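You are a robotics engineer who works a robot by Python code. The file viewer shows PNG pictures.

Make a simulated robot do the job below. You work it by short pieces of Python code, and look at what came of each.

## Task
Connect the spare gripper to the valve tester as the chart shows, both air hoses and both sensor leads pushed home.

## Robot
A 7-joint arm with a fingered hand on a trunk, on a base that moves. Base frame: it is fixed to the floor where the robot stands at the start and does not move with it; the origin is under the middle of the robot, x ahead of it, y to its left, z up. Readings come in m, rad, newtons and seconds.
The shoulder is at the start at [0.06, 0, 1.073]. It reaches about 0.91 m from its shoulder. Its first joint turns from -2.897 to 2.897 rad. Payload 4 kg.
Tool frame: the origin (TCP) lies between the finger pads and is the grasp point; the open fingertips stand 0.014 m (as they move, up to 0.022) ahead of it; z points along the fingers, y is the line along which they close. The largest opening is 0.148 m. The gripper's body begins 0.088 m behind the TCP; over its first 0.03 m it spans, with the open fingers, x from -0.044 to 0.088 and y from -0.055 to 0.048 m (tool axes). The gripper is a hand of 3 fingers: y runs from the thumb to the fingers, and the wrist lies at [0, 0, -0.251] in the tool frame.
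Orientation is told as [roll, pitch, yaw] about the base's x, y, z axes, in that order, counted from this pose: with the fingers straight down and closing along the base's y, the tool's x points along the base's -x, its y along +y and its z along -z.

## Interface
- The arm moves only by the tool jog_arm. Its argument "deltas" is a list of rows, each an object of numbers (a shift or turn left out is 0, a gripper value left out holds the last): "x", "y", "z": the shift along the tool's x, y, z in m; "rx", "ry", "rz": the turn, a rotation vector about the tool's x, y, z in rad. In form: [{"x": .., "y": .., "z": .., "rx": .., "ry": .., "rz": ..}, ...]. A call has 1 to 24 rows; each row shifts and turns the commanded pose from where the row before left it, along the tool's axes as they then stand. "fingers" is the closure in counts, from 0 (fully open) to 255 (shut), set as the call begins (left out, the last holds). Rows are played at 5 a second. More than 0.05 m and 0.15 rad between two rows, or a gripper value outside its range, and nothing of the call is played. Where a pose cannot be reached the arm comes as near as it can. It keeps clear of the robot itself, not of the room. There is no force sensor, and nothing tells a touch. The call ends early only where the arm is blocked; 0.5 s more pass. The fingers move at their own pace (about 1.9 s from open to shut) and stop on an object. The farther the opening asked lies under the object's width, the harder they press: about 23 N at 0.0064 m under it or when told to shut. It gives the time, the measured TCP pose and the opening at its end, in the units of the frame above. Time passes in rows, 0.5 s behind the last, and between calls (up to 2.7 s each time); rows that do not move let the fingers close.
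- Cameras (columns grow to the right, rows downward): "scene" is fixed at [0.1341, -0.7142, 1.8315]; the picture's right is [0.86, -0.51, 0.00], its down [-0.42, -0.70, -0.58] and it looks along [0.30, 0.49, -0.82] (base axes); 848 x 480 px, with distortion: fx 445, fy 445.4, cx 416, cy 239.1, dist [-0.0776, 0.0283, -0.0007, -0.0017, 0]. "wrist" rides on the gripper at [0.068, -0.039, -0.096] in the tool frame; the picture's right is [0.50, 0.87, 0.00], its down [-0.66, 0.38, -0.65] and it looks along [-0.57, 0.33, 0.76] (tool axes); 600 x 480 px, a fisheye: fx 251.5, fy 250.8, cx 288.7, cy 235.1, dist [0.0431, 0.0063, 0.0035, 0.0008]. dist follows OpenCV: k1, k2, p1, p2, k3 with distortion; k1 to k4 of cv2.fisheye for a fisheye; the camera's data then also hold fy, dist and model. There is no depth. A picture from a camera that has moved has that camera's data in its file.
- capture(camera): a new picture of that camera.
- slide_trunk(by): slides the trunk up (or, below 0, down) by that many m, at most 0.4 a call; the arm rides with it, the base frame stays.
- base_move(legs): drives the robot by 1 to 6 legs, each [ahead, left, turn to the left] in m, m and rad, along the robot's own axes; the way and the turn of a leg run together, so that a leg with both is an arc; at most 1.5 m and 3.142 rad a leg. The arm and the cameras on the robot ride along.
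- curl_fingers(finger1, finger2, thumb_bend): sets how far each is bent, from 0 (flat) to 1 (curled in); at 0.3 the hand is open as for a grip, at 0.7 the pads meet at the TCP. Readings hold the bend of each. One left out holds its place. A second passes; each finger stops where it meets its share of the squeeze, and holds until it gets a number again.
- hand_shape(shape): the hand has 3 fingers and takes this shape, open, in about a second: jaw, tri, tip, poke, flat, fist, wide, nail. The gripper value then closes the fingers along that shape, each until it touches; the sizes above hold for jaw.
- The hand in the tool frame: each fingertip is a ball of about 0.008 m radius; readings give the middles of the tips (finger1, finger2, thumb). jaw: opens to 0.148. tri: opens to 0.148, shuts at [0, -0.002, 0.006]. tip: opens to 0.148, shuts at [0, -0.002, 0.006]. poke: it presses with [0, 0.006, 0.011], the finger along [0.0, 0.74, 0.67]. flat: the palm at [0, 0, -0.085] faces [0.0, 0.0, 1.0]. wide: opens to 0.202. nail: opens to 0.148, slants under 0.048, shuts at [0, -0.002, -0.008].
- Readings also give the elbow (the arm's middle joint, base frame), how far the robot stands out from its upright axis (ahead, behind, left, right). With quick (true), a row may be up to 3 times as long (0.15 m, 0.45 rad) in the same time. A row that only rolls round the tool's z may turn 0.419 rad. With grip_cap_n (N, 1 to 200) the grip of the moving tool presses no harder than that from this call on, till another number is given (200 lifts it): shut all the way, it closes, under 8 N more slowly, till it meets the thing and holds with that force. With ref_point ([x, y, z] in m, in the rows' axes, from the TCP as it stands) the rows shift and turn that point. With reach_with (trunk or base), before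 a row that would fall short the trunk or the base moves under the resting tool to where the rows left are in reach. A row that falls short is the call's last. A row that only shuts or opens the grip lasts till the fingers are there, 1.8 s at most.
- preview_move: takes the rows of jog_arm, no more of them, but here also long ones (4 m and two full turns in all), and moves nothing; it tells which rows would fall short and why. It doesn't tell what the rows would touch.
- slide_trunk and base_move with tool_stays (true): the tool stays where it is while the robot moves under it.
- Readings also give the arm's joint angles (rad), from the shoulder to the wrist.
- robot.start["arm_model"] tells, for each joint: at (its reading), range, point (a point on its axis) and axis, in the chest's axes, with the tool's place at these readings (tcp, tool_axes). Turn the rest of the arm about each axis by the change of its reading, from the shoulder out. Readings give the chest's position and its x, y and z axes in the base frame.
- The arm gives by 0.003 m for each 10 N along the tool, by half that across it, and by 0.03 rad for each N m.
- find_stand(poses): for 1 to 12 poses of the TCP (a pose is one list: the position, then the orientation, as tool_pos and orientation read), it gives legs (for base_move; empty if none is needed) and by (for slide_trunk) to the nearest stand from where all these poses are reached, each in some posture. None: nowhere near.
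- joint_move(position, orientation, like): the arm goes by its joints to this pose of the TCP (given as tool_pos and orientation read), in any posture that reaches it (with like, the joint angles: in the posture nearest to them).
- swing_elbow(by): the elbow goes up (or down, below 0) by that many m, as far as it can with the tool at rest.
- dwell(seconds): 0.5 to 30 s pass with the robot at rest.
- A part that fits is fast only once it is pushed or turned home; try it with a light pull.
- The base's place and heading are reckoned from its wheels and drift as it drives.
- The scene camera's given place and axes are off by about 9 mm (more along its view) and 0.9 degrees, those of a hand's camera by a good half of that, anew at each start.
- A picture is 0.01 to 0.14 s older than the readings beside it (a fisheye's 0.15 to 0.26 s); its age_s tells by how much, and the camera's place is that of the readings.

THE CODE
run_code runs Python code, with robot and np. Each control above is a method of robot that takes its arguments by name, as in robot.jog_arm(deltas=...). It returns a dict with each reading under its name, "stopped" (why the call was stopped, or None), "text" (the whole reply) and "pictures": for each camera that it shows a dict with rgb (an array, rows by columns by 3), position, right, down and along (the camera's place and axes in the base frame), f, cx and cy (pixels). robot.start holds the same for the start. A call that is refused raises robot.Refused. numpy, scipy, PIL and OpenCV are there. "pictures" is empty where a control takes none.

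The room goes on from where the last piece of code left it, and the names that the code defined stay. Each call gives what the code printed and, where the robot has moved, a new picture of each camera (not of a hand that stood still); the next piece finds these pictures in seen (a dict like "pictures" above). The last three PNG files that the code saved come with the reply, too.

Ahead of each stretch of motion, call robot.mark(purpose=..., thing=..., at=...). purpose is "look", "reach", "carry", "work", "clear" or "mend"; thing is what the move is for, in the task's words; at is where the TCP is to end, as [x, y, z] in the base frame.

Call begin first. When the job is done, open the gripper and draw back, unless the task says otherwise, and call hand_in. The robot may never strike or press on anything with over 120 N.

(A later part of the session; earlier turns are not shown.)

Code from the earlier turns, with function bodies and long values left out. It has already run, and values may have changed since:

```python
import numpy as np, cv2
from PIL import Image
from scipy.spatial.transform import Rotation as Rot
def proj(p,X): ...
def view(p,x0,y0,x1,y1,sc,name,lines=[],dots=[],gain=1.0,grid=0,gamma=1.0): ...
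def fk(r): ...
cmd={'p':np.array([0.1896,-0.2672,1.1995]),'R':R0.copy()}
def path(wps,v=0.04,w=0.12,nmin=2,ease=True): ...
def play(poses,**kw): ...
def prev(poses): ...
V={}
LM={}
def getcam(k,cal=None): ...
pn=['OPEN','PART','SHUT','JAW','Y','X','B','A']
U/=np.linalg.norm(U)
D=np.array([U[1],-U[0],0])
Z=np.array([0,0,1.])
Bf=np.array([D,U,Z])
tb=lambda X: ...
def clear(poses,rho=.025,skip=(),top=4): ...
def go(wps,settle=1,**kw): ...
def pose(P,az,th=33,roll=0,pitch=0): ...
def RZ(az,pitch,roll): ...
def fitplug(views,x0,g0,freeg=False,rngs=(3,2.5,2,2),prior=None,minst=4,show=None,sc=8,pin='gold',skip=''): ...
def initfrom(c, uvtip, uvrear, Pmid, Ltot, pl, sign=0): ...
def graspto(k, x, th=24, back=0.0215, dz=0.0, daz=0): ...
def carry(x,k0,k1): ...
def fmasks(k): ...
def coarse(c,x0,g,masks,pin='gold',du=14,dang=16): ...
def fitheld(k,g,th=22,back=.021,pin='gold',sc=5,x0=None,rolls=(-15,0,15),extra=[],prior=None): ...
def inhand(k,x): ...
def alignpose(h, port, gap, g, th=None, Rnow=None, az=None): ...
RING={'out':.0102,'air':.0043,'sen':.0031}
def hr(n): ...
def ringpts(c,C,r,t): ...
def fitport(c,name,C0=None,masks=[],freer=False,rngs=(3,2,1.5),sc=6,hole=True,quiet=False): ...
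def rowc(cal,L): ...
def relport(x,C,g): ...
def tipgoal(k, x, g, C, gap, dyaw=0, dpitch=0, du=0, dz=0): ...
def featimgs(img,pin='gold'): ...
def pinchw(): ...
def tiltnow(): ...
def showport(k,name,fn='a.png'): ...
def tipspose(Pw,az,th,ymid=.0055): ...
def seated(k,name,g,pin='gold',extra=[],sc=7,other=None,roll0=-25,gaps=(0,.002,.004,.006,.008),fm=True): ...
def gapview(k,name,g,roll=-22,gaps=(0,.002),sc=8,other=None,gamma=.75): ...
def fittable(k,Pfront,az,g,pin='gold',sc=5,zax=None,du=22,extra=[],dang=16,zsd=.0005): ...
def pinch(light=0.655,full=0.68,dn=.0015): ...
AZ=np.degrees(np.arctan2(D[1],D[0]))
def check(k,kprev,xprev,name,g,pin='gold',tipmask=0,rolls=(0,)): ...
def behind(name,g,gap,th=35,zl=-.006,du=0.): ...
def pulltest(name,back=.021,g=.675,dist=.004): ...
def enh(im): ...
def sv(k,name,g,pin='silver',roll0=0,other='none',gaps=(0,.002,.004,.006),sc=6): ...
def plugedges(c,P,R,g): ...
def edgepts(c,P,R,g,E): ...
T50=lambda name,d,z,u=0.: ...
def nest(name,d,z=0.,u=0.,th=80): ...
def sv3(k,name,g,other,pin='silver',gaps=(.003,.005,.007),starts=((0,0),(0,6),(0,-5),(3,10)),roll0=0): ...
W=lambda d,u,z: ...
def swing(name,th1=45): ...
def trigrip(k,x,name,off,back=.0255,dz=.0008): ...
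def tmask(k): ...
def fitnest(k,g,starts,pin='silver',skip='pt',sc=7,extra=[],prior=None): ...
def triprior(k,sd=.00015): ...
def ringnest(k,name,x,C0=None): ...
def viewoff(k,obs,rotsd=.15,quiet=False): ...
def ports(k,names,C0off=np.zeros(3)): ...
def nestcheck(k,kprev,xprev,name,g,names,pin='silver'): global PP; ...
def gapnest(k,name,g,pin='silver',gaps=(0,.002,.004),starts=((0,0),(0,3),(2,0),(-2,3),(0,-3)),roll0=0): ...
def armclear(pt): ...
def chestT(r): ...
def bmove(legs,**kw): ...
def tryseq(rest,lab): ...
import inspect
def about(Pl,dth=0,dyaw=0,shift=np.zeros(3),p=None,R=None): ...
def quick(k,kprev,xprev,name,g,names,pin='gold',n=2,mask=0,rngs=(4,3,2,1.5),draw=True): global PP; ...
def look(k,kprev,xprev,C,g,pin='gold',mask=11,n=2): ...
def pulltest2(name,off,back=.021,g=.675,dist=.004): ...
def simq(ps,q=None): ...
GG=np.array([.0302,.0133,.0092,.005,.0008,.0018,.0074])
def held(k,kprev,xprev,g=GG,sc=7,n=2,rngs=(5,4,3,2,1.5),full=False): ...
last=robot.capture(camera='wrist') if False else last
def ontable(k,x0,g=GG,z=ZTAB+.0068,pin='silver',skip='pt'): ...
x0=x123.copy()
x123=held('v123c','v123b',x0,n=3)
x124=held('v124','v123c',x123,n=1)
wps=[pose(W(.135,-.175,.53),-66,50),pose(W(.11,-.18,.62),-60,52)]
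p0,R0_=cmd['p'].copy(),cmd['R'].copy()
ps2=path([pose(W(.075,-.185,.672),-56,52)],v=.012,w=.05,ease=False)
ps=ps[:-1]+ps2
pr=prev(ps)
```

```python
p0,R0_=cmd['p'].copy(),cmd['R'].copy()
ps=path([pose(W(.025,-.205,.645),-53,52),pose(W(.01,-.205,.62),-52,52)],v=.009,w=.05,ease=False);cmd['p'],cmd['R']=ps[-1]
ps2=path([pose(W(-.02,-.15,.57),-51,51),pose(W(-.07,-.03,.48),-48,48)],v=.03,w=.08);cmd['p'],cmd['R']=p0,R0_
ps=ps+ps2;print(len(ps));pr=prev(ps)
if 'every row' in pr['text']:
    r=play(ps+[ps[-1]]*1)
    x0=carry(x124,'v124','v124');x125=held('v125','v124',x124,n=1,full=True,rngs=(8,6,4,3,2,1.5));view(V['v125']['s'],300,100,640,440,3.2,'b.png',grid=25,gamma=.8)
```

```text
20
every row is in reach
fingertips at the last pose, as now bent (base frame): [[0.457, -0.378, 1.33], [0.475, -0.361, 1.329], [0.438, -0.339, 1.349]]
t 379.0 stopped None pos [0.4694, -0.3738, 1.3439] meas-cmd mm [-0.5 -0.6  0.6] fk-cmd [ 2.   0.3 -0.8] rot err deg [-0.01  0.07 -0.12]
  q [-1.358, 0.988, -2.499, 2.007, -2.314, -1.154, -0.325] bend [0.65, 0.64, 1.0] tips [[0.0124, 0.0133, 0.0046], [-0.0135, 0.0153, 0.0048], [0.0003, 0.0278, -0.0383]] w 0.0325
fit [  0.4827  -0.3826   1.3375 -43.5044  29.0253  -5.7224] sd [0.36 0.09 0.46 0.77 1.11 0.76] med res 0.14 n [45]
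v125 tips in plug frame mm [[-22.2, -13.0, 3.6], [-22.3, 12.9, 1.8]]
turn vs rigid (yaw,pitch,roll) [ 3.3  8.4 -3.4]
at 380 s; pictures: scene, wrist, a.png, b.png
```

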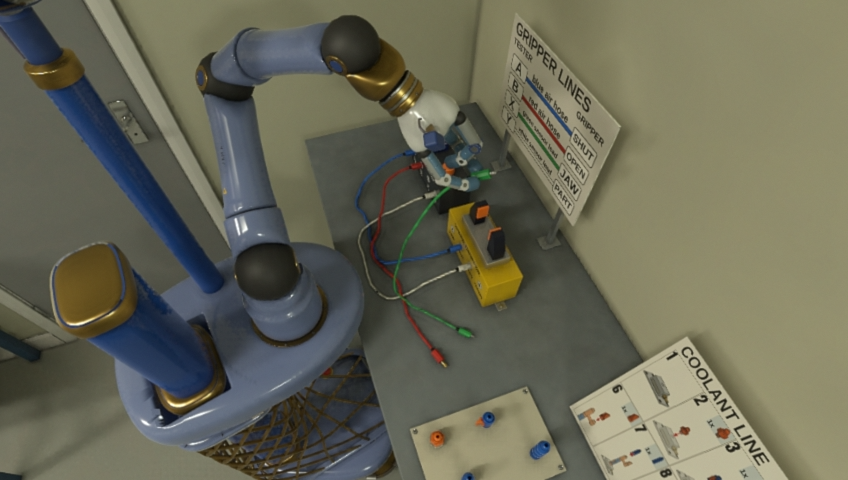

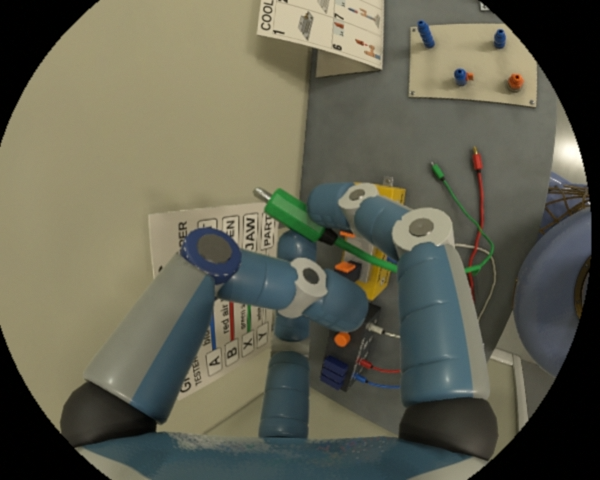

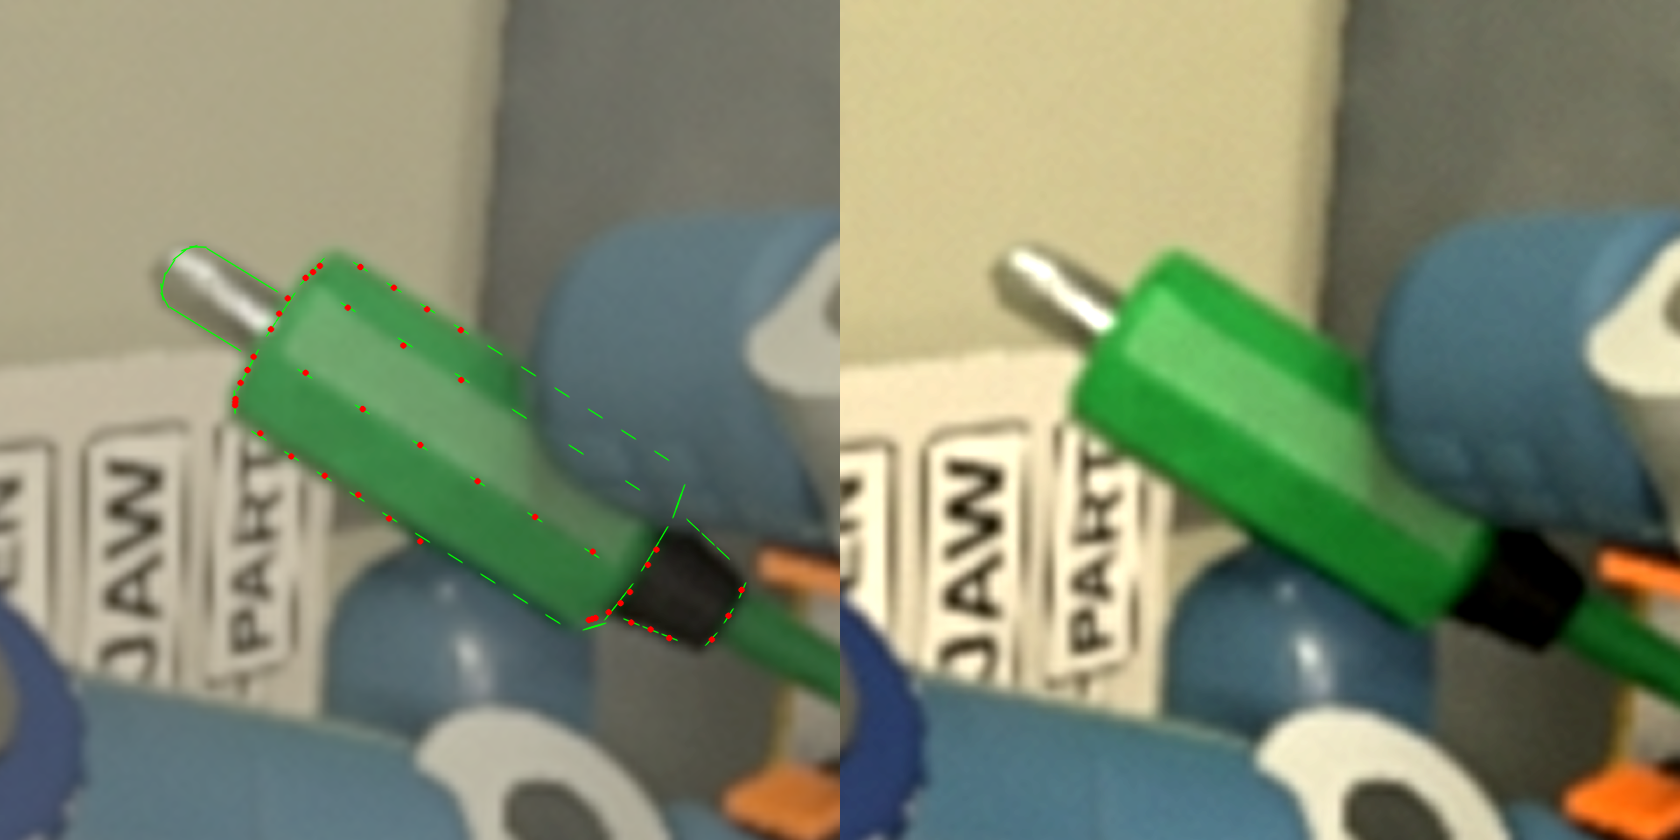

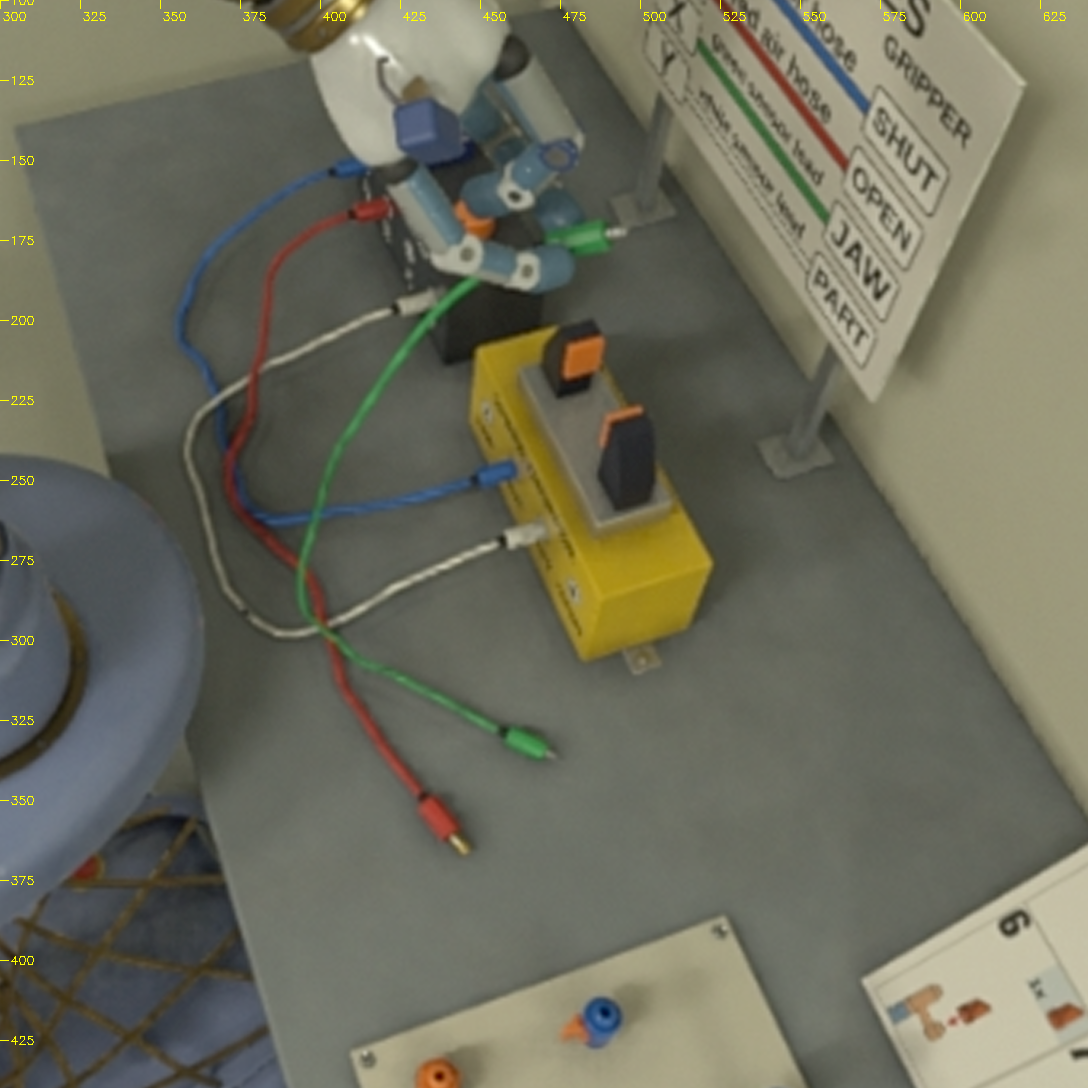

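```python
h=inhand('v125',x125);print(h)
tg=alignpose(h,LM['X']+.001*Z,.025,GG,th=20);tg=about([0,0,0],dth=0,p=tg[0],R=tg[1])
print(tb(tg[0]).round(4),Rot.from_matrix(tg[1]@pose([0,0,0],AZ,20)[1].T).as_rotvec(degrees=True).round(1))
for gp in(.01,0,-.003): clear([alignpose(h,LM['X'],gp,GG,th=20)])
wps=[pose(W(-.075,.14,.34),-40,44),pose(W(-.078,.29,.17),-25,35),pose(W(-.064,.348,.095),-18,25),tg]
ps=path(wps,v=.035,w=.08);print(len(ps));pr=prev(ps);clear(ps)
if 'every row' in pr['text']:
    r=play(ps+[ps[-1]]*2)
    x126=held('v126','v125',x125,n=2,full=True)
    c=getcam('v126.w');PP=ports('v126',['X']);relport(x126,PP['X'],GG)
```

```text
(array([-0.0022, -0.0058,  0.0144]), array([-0.0679, -0.944 ,  0.3229]))
[-0.0444  0.3564  0.0677] [ 0.2  1.1 -3.9]
clear [('plugB', (0.0095, 'f22', 0)), ('plugY', (0.0118, 'f12', 0)), ('tester', (0.0156, 'th0', 0)), ('button', (0.0343, 'th0', 0))]
clear [('plugB', (0.0056, 'f21', 0)), ('plugY', (0.0074, 'f11', 0)), ('tester', (0.0091, 'th0', 0)), ('button', (0.0243, 'th0', 0))]
clear [('plugB', (0.0055, 'f21', 0)), ('plugY', (0.0064, 'f11', 0)), ('tester', (0.0068, 'th1', 0)), ('button', (0.0213, 'th0', 0))]
19
every row is in reach
fingertips at the last pose, as now bent (base frame): [[0.564, -0.009, 0.912], [0.57, 0.015, 0.912], [0.541, 0.01, 0.948]]
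clear [('plugB', (0.0194, 'f22', 18)), ('plugY', (0.0219, 'f12', 18)), ('tester', (0.0285, 'th0', 18)), ('button', (0.0493, 'th0', 18))]
t 384.2 stopped None pos [0.5787, -0.0001, 0.923] meas-cmd mm [-0.2  0.7  2.6] fk-cmd [-1.2  0.1  2.4] rot err deg [ 0.11 -0.17  0.08]
  q [-1.529, 1.506, -1.539, 1.89, -1.597, -1.189, -0.07] bend [0.67, 0.65, 1.0] tips [[0.0121, 0.0067, 0.0045], [-0.0142, 0.0088, 0.0076], [0.0005, 0.0278, -0.0402]] w 0.0364
fit [  0.5861  -0.0012   0.9134 -26.4256  25.4163  -5.1267] sd [1.18 0.94 1.51 3.05 4.4  1.58] med res 0.13 n [17]
v126 tips in plug frame mm [[-8.0, -15.7, 7.1], [-14.4, 10.0, 6.2]]
turn vs rigid (yaw,pitch,roll) [-13.6  25.3  -1.7]
off {'X': [-0.8, -1.8, -1.3]} rot [-0.  0. -0.] res px [-0.  0.]
pin tip vs port (d,u,z) mm [-28.65  -0.48  11.09] yaw off -13.7 pitch 25.4
at 385 s; pictures: scene, wrist, a.png
```

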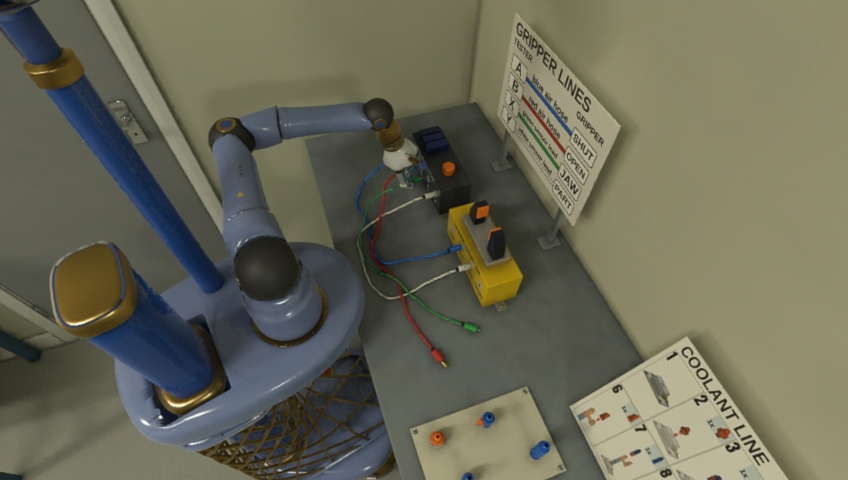

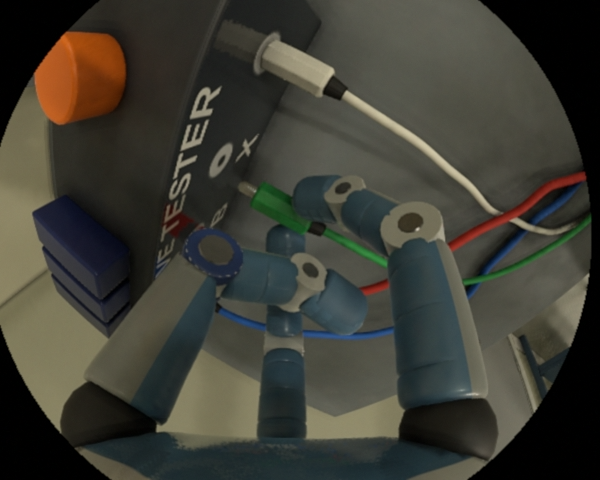

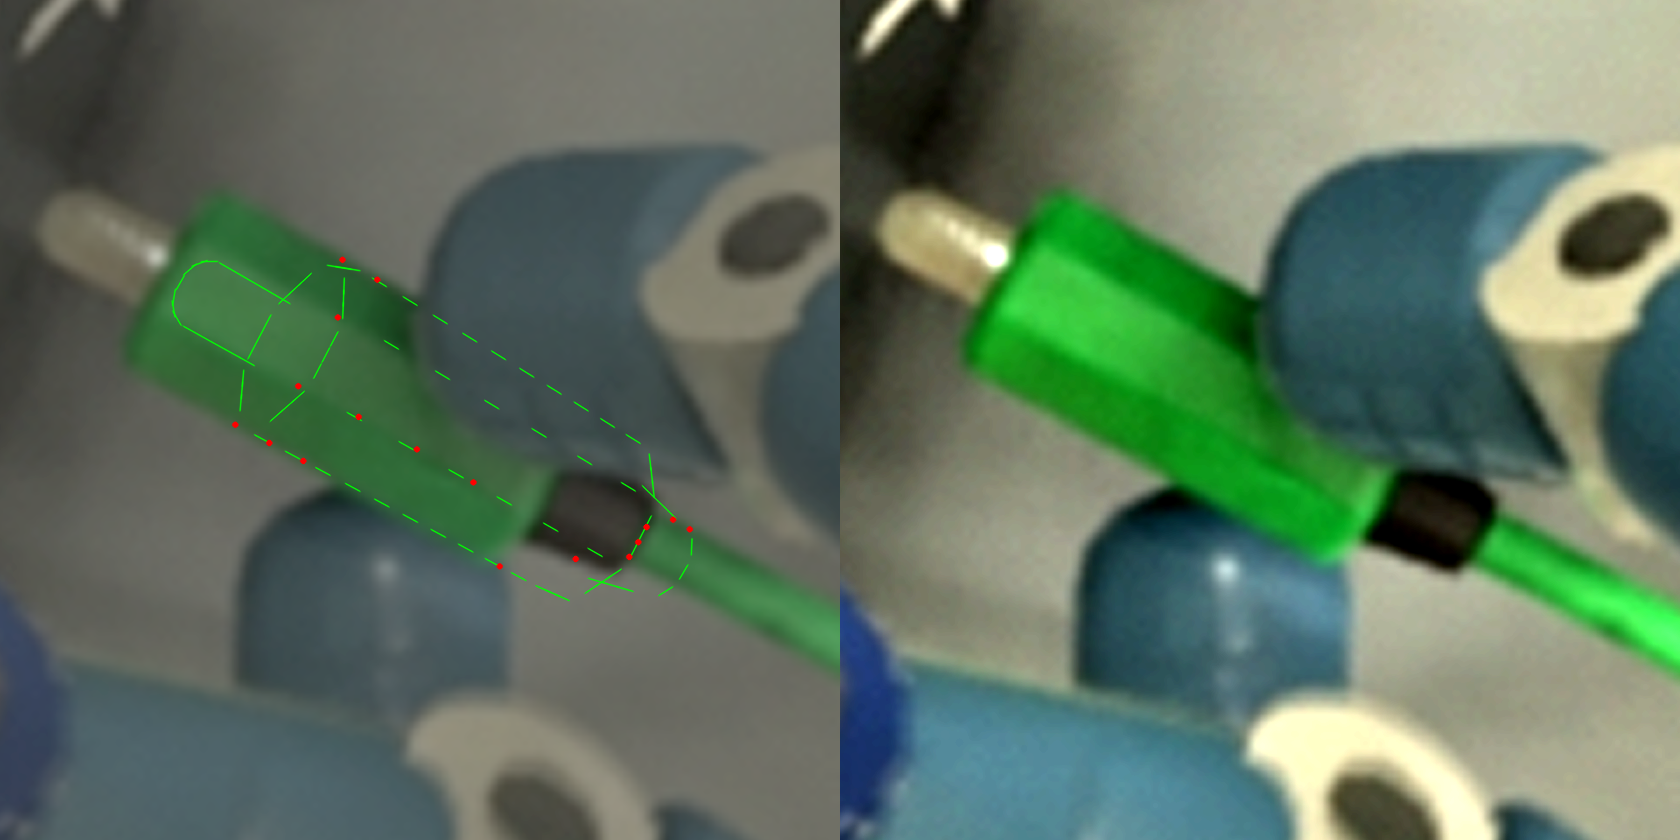

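```python
x0=carry(x125,'v125','v126');x0[:3]+=.008*D+.002*Z;c=getcam('v126.w');x0=coarse(c,x0,GG,fmasks('v126'),'silver');print(x0)
x126=held('v126b','v126',x0,n=4)
PP=ports('v126b',['X']);relport(x126,PP['X'],GG)
c=getcam('v126b.w');C2,uv2=fitport(c,'X',rngs=(3,2,1.2),sc=10);relport(x126,C2,GG);Image.fromarray(fitport.im).save('b.png')
```

```text
[ 0.5962 -0.0024  0.9134 -9.2923  2.1084 -3.8014]
fit [  0.5956  -0.0035   0.9148 -12.3737   5.6874  -9.9399] sd [0.1  0.36 0.58 0.79 1.14 0.68] med res 0.13 n [44]
v126b tips in plug frame mm [[-23.3, -12.5, 3.9], [-22.6, 13.8, 0.2]]
turn vs rigid (yaw,pitch,roll) [-3.1  3.6 -6.1]
off {'X': [-0.8, -1.8, -1.3]} rot [-0.  0. -0.] res px [-0.  0.]
pin tip vs port (d,u,z) mm [-17.79   1.34   9.46] yaw off 0.4 pitch 5.7
X px 220.9 160.2 C-LM (d,u,z) mm [-0.94 -2.03 -0.87] r [10.2  3.2] n [32, 32]
pin tip vs port (d,u,z) mm [-17.61   1.56   9.03] yaw off 0.4 pitch 5.7
at 385 s; pictures: a.png, b.png
```

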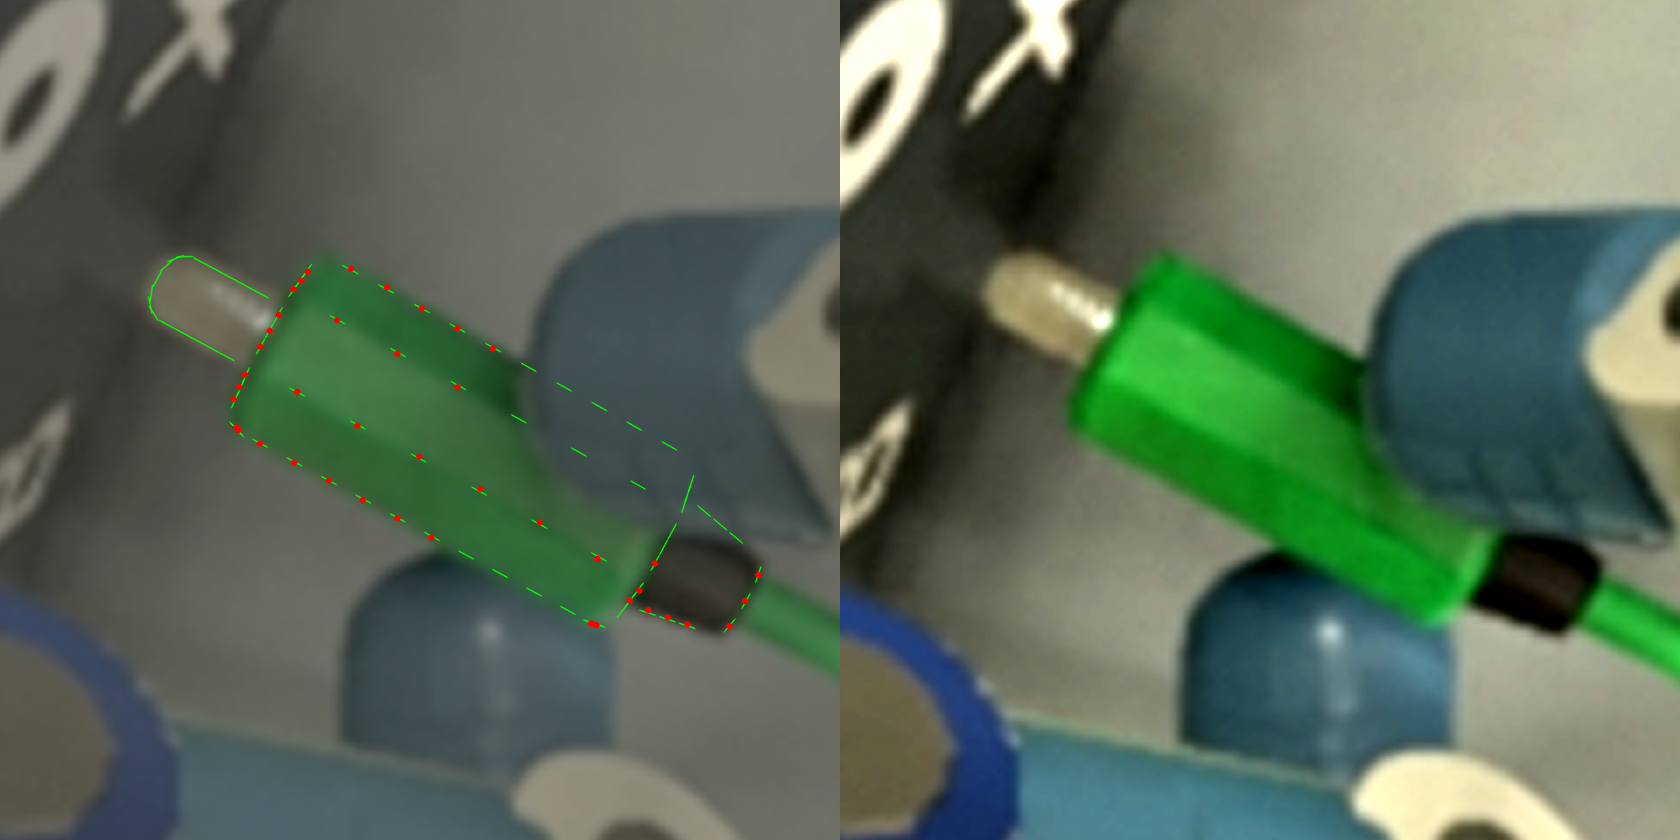

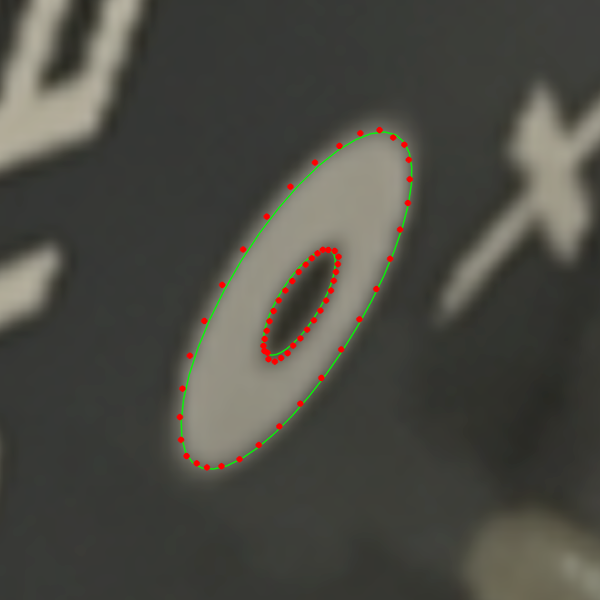

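```python
robot.mark(purpose='work',thing='green sensor lead plug into port X',at=list(map(float,LM['X']-.026*D)))
Cx=(PP['X']+C2)/2
tg=tipgoal('v126b',x126,GG,Cx,.0055,dyaw=0,dpitch=-3.5,du=-.0004,dz=.0008)
ps=path([tg],v=.005,w=.04);clear(ps);r=play(ps+[ps[-1]]*2)
def sens(k,kprev,xprev,name,names=None,n=3,g=GG,rngs=(5,4,3,2,1.5)):
    global PP,Cs
    x=held(k,kprev,xprev,g=g,n=n,sc=6,rngs=rngs);im=fitplug.im;c=getcam(k+'.w');a=RZ(*x[3:])[:,0];RING['out']=.0099 if name in pn[:4] else .0102
    mk=[(*proj(c,x[:3]+(g[2]-.002)*a),8.5),(*proj(c,x[:3]+(g[2]-.006)*a),8.5),(*proj(c,x[:3]),17)];obs={};ims=[im]
    for nm in (names or [name]):
        C_,uv=fitport(c,nm,freer=True,rngs=(6,3,2,1.2),sc=12,quiet=True,masks=mk);obs[nm]=uv;ims.append(fitport.im)
    PP=viewoff(k,obs);e=relport(x,PP[name],g)
    Cs,_=fitport(c,name,C0=PP[name],rngs=(2,1.2),sc=12,quiet=True,masks=mk);print('size-depth:',end=' ');relport(x,Cs,g)
    p,R=V[k]['tp'];T=p+np.array(V[k]['r']['fingertips'])@R.T;ym=((T[:2]-x[:3])@RZ(x[3],x[4],0))[:,1].mean()*1e3
    print('with tips symmetric: u %.2f z %.2f'%(e[1]+ym,e[2]-1.4*ym),' fk lag',(Bf@(fk(last)[0]-cmd['p'])*1e3).round(1))
    Image.fromarray(np.hstack(ims)).save('a.png');return x
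x127=sens('v127','v126b',x126,'X')
```

```text
clear [('plugB', (0.0102, 'f21', 4)), ('plugY', (0.0111, 'f12', 4)), ('tester', (0.0112, 'th0', 4)), ('button', (0.0334, 'th0', 4))]
t 386.0 stopped None pos [0.5907, -0.0026, 0.9153] meas-cmd mm [-0.1  2.8  1.8] fk-cmd [-1.5  1.8  1.3] rot err deg [ 0.13 -0.12  0.07]
  q [-1.449, 1.491, -1.513, 1.817, -1.614, -1.225, -0.077] bend [0.67, 0.65, 1.0] tips [[0.0121, 0.0067, 0.0045], [-0.0122, 0.009, 0.0071], [-0.0002, 0.0267, -0.0407]] w 0.0361
fit [  0.6067  -0.006    0.9051 -11.6906   0.5433  -9.6449] sd [0.08 0.41 0.63 1.   1.44 0.71] med res 0.13 n [41]
v127 tips in plug frame mm [[-23.5, -12.5, 3.9], [-23.0, 11.9, 0.8]]
turn vs rigid (yaw,pitch,roll) [ 0.6 -1.6  0.2]
off {'X': [-1.1, -1.1, -0.9]} rot [-0.  0.  0.] res px [-0.  0.]
pin tip vs port (d,u,z) mm [-5.94  0.76 -1.48] yaw off 1.0 pitch 0.5
size-depth: pin tip vs port (d,u,z) mm [-5.76  1.19 -2.22] yaw off 1.0 pitch 0.5
with tips symmetric: u 0.47 z -1.07  fk lag [-1.9  1.4  1.3]
Traceback (most recent call last):
  File "code211", line 16, in <module>
    x127=sens('v127','v126b',x126,'X')
  File "code211", line 15, in sens
    Image.fromarray(np.hstack(ims)).save('a.png');return x
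                    ~~~~~~~~~^^^^^
ValueError: all the input array dimensions except for the concatenation axis must match exactly, but along dimension 0, the array at index 0 has size 720 and the array at index 1 has size 600
at 386 s; pictures: scene, wrist, a.png
```

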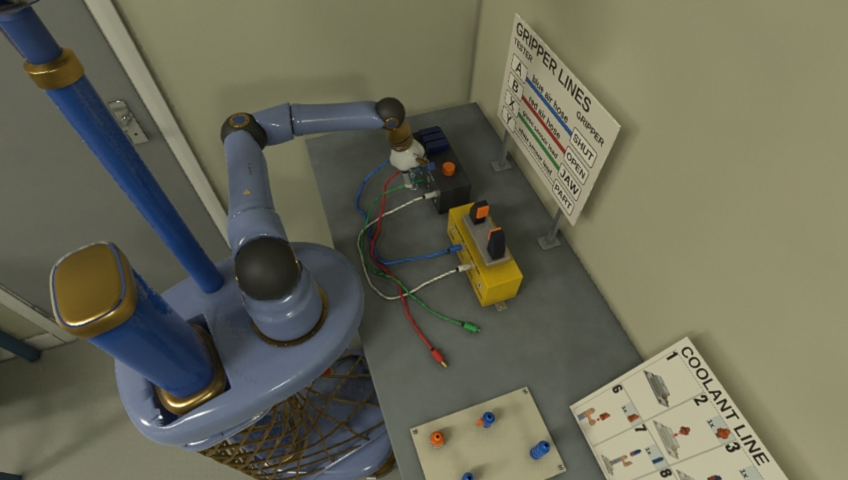

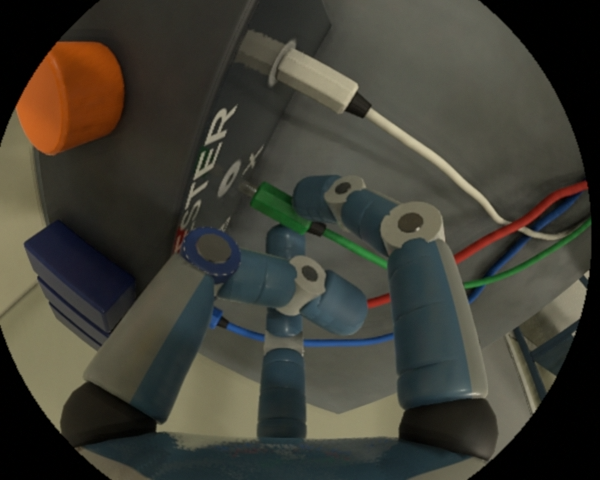

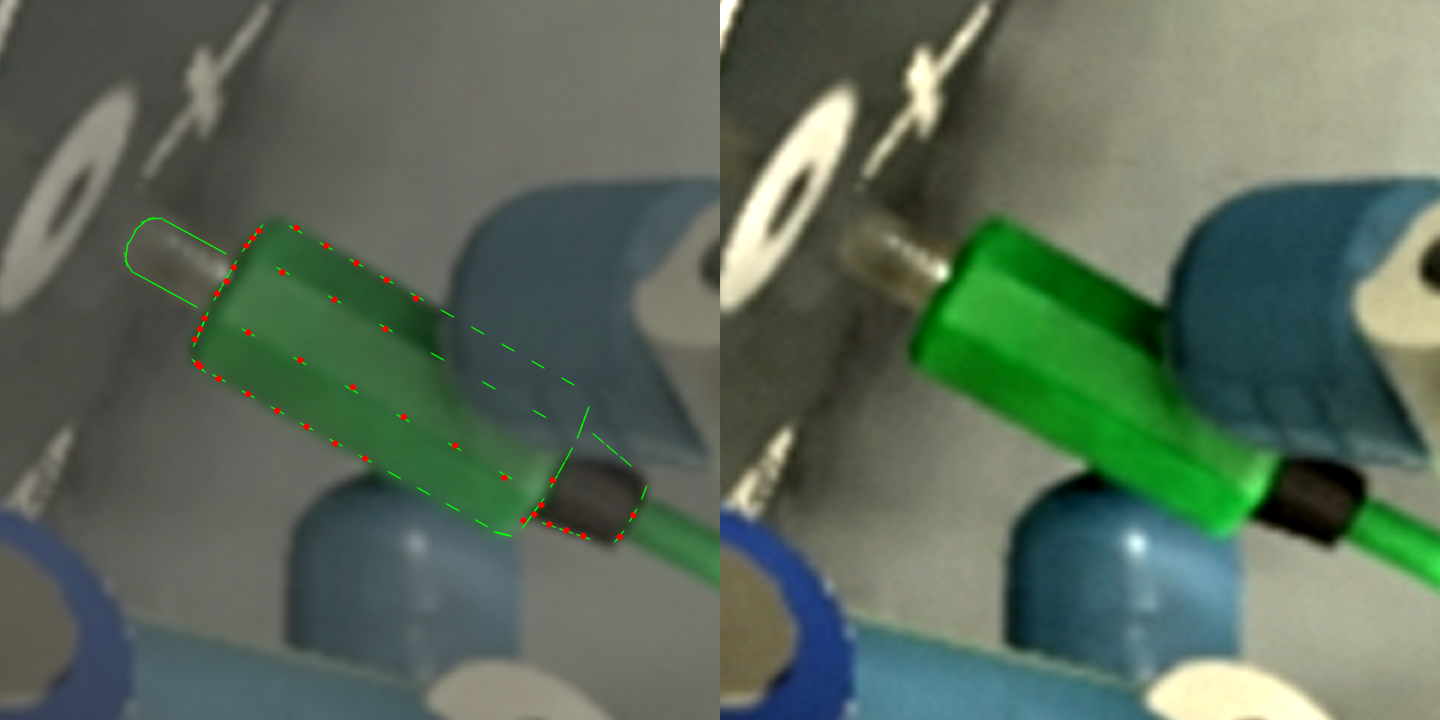

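```python
src=inspect.getsource(sens).replace("sc=6,rngs=rngs","sc=5,rngs=rngs");exec(src)
x127=np.array([0.6067,-0.006,0.9051,-11.6906,0.5433,-9.6449])
r=go([(cmd['p']+.0042*D-.0004*U+.0009*Z,None)],v=.002,settle=2)
x128=sens('v128','v127',x127,'X')
```

```text
t 387.6 stopped None pos [0.5959, -0.0041, 0.9145] meas-cmd mm [1.1 2.6 0.1] fk-cmd [-1.3  1.5  1.2] rot err deg [ 0.13 -0.12  0.07]
  q [-1.436, 1.489, -1.513, 1.806, -1.616, -1.225, -0.08] bend [0.67, 0.65, 1.0] tips [[0.0121, 0.0067, 0.0045], [-0.0122, 0.009, 0.0071], [-0.0002, 0.0267, -0.0407]] w 0.0361
fit [  0.6111  -0.0077   0.9058 -11.8958   1.2069  -9.6888] sd [0.08 0.39 0.59 0.91 1.31 0.72] med res 0.14 n [41]
v128 tips in plug frame mm [[-23.4, -12.4, 3.9], [-23.0, 11.9, 0.7]]
turn vs rigid (yaw,pitch,roll) [-0.2  0.7 -0. ]
off {'X': [-0.9, -1.2, -0.9]} rot [-0.  0.  0.] res px [-0.  0.]
pin tip vs port (d,u,z) mm [-1.49  0.19 -0.61] yaw off 0.8 pitch 1.2
size-depth: pin tip vs port (d,u,z) mm [-1.54 -0.08 -0.27] yaw off 0.8 pitch 1.2
with tips symmetric: u -0.07 z -0.26  fk lag [-1.6  1.2  1.2]
at 388 s; pictures: scene, wrist, a.png
```

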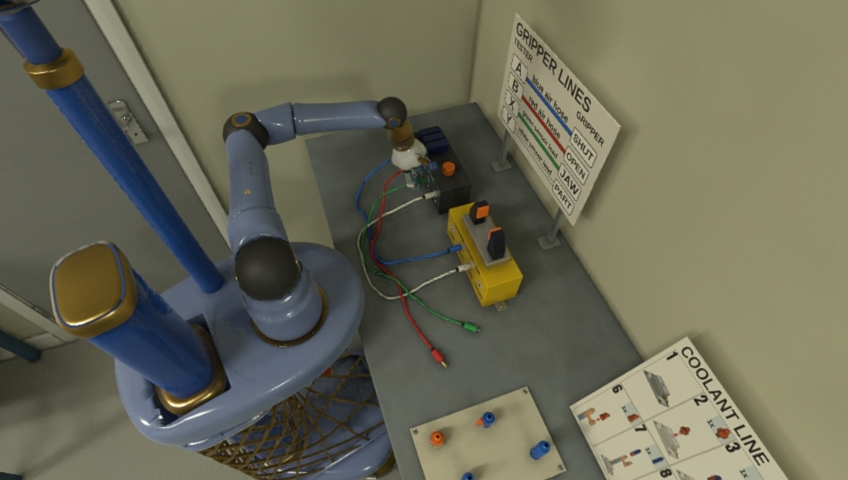

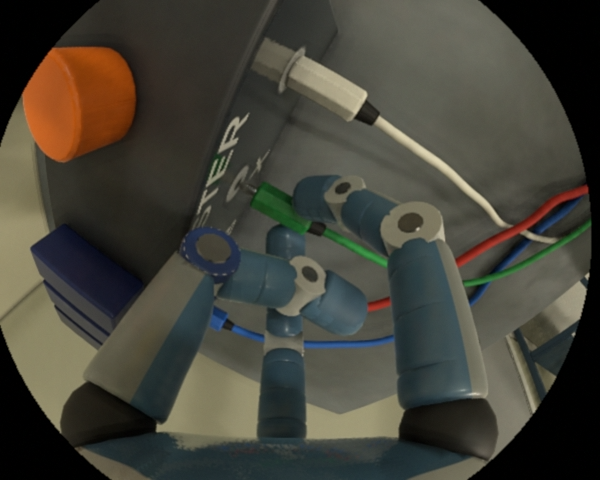

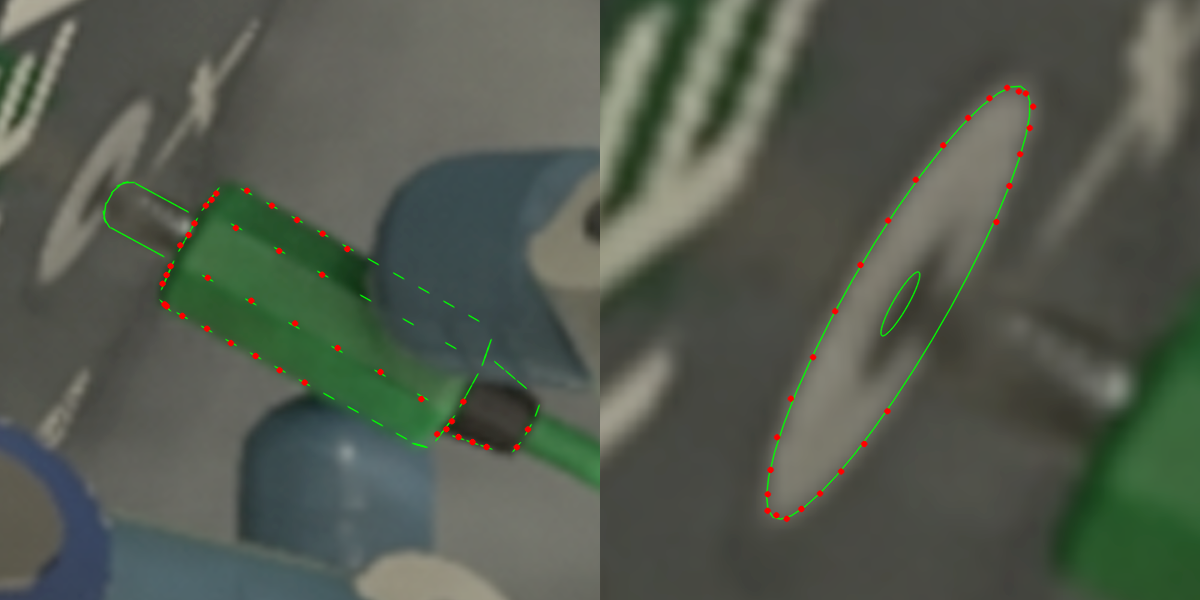

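```python
PX=PP['X'].copy()
r=go([(cmd['p']+.0065*D+.0005*Z,None)],v=.0015,settle=2)
x129=held('v129','v128',x128,n=3);print('rigid:',end=' ');relport(carry(x128,'v128','v129'),PX,GG);relport(x129,PX,GG);print('fk lag',(Bf@(fk(last)[0]-cmd['p'])*1e3).round(1))
c=getcam('v129.w');u,v=np.round(proj(c,x129[:3]));Image.fromarray(np.hstack([fitplug.im,enh(view(c,u-42,v-42,u+42,v+42,10,None))])).save('a.png')
```

```text
t 389.4 stopped None pos [0.5989, -0.0073, 0.9171] meas-cmd mm [-2.2  0.8  2.2] fk-cmd [-1.8  0.1  0.9] rot err deg [ 0.17 -0.01  0.07]
  q [-1.419, 1.504, -1.524, 1.791, -1.606, -1.241, -0.084] bend [0.67, 0.65, 1.0] tips [[0.0122, 0.0078, 0.0055], [-0.0132, 0.0117, 0.0074], [0.0006, 0.0276, -0.0382]] w 0.0351
fit [  0.6144  -0.0097   0.9063 -10.2614   1.9468  -9.8906] sd [0.06 0.33 0.52 0.75 1.1  0.67] med res 0.11 n [44]
v129 tips in plug frame mm [[-22.5, -12.3, 3.3], [-23.1, 13.3, 0.4]]
turn vs rigid (yaw,pitch,roll) [ 1.6  0.8 -0.1]
rigid: pin tip vs port (d,u,z) mm [ 4.16 -1.49  0.15] yaw off 0.9 pitch 1.1
pin tip vs port (d,u,z) mm [ 2.16 -0.76 -0.06] yaw off 2.5 pitch 1.9
fk lag [-1.8 -0.3  0.9]
at 389 s; pictures: scene, wrist, a.png
```

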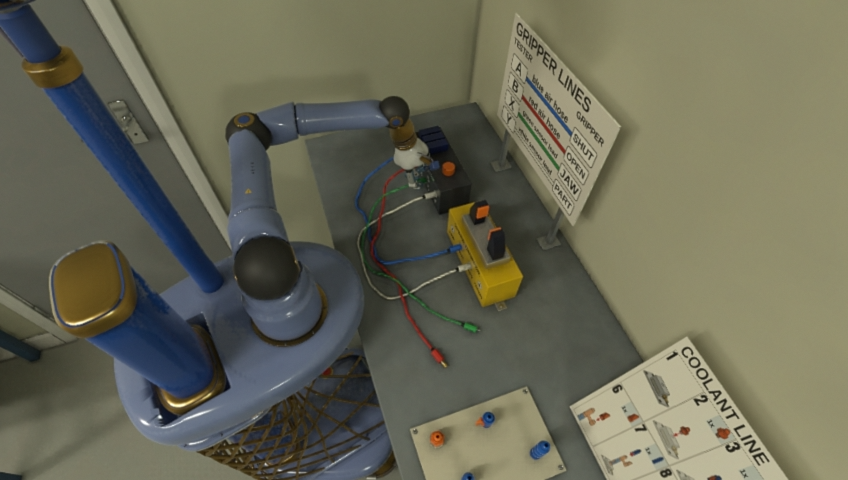

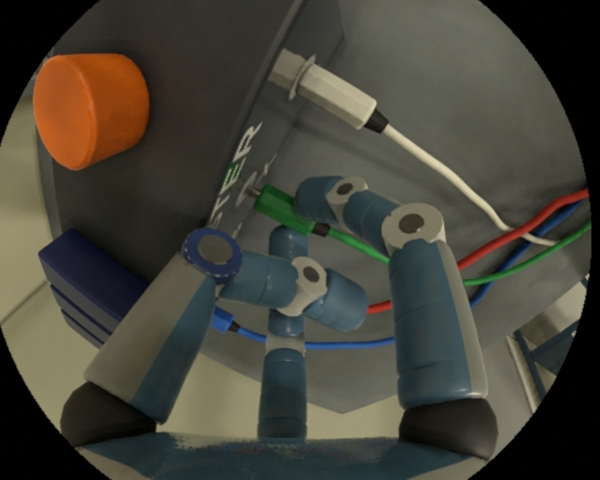

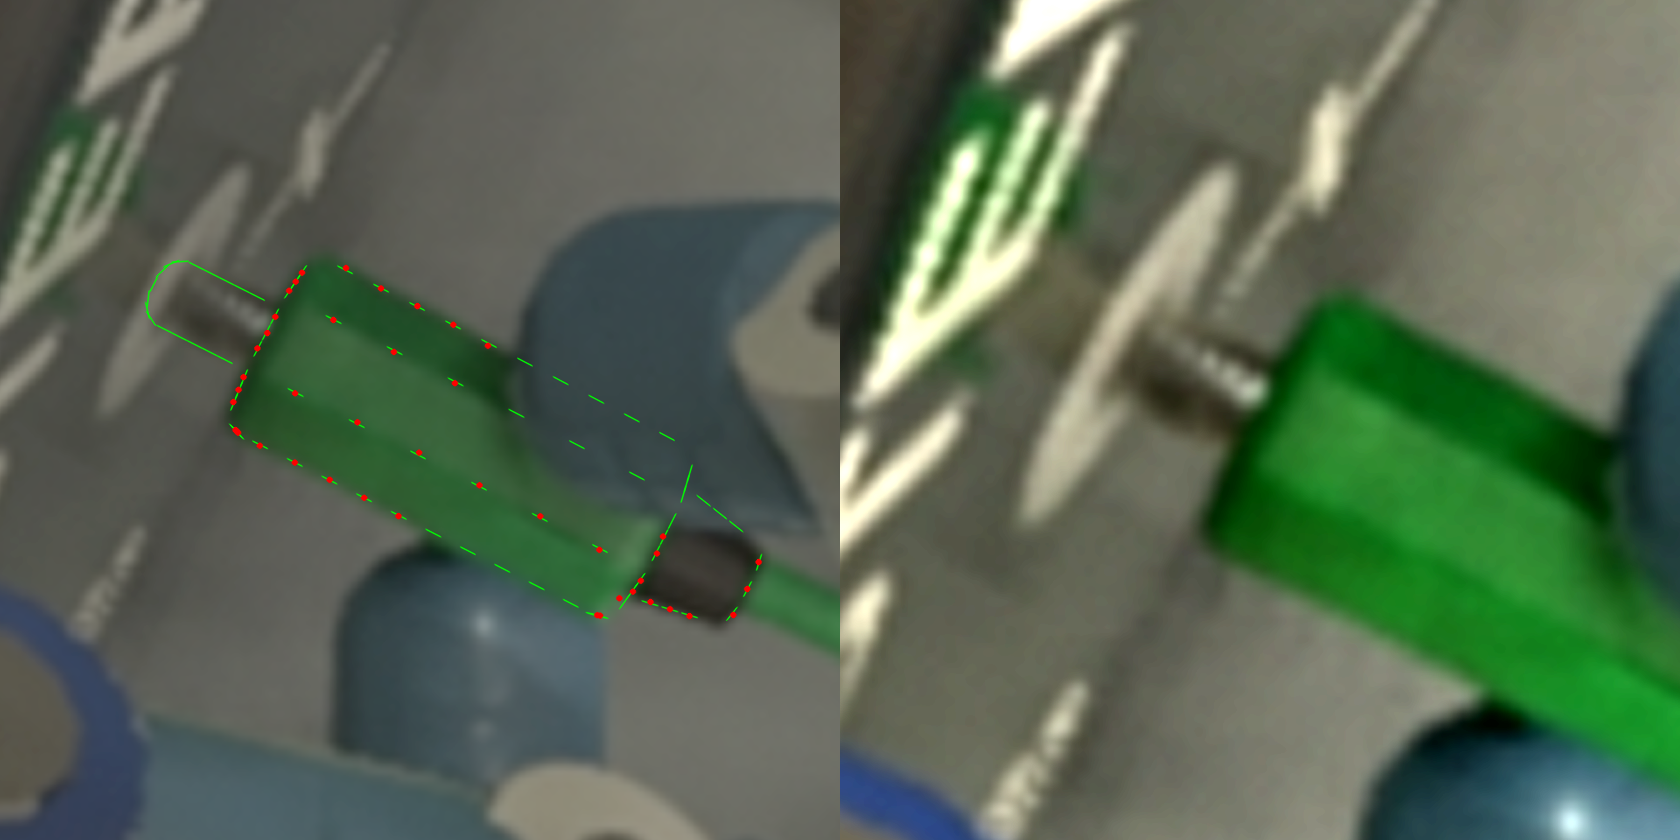

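```python
t1=about([0,.009,.006],dth=1.0,shift=.0045*D+.0009*Z+.0009*U)
ps=path([t1],v=.0015,w=.03);clear(ps);r=play(ps+[ps[-1]]*2)
x130=held('v130','v129',x129,n=3,rngs=(8,6,4,3,2,1.5));relport(x130,PX,GG);print('fk lag',(Bf@(fk(last)[0]-cmd['p'])*1e3).round(1))
c=getcam('v130.w');u,v=np.round(proj(c,x130[:3]));Image.fromarray(np.hstack([fitplug.im,enh(view(c,u-42,v-42,u+42,v+42,10,None))])).save('a.png')
```

```text
clear [('tester', (0.0034, 'th1', 5)), ('plugY', (0.0041, 'f11', 5)), ('plugB', (0.0051, 'f21', 5)), ('button', (0.0195, 'th0', 5))]
t 391.2 stopped None pos [0.605, -0.0075, 0.9155] meas-cmd mm [-0.6  0.7 -0.4] fk-cmd [-0.8  0.7  0.4] rot err deg [ 0.26 -0.25  0.01]
  q [-1.419, 1.508, -1.525, 1.787, -1.599, -1.223, -0.08] bend [0.67, 0.66, 1.0] tips [[0.0118, 0.0081, 0.0056], [-0.0121, 0.01, 0.0067], [0.0, 0.0288, -0.038]] w 0.0343
fit [  0.6227  -0.01     0.9048  -1.4807  -5.4581 -19.0728] sd [0.25 0.61 1.1  2.84 4.86 1.89] med res 0.22 n [25]
v130 tips in plug frame mm [[-26.9, -8.0, 1.0], [-22.0, 15.5, -0.1]]
turn vs rigid (yaw,pitch,roll) [ 8.8 -8.6 -9.2]
pin tip vs port (d,u,z) mm [10.15  2.13 -2.72] yaw off 11.2 pitch -5.5
fk lag [-1.   0.5  0.4]
at 391 s; pictures: scene, wrist, a.png
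```

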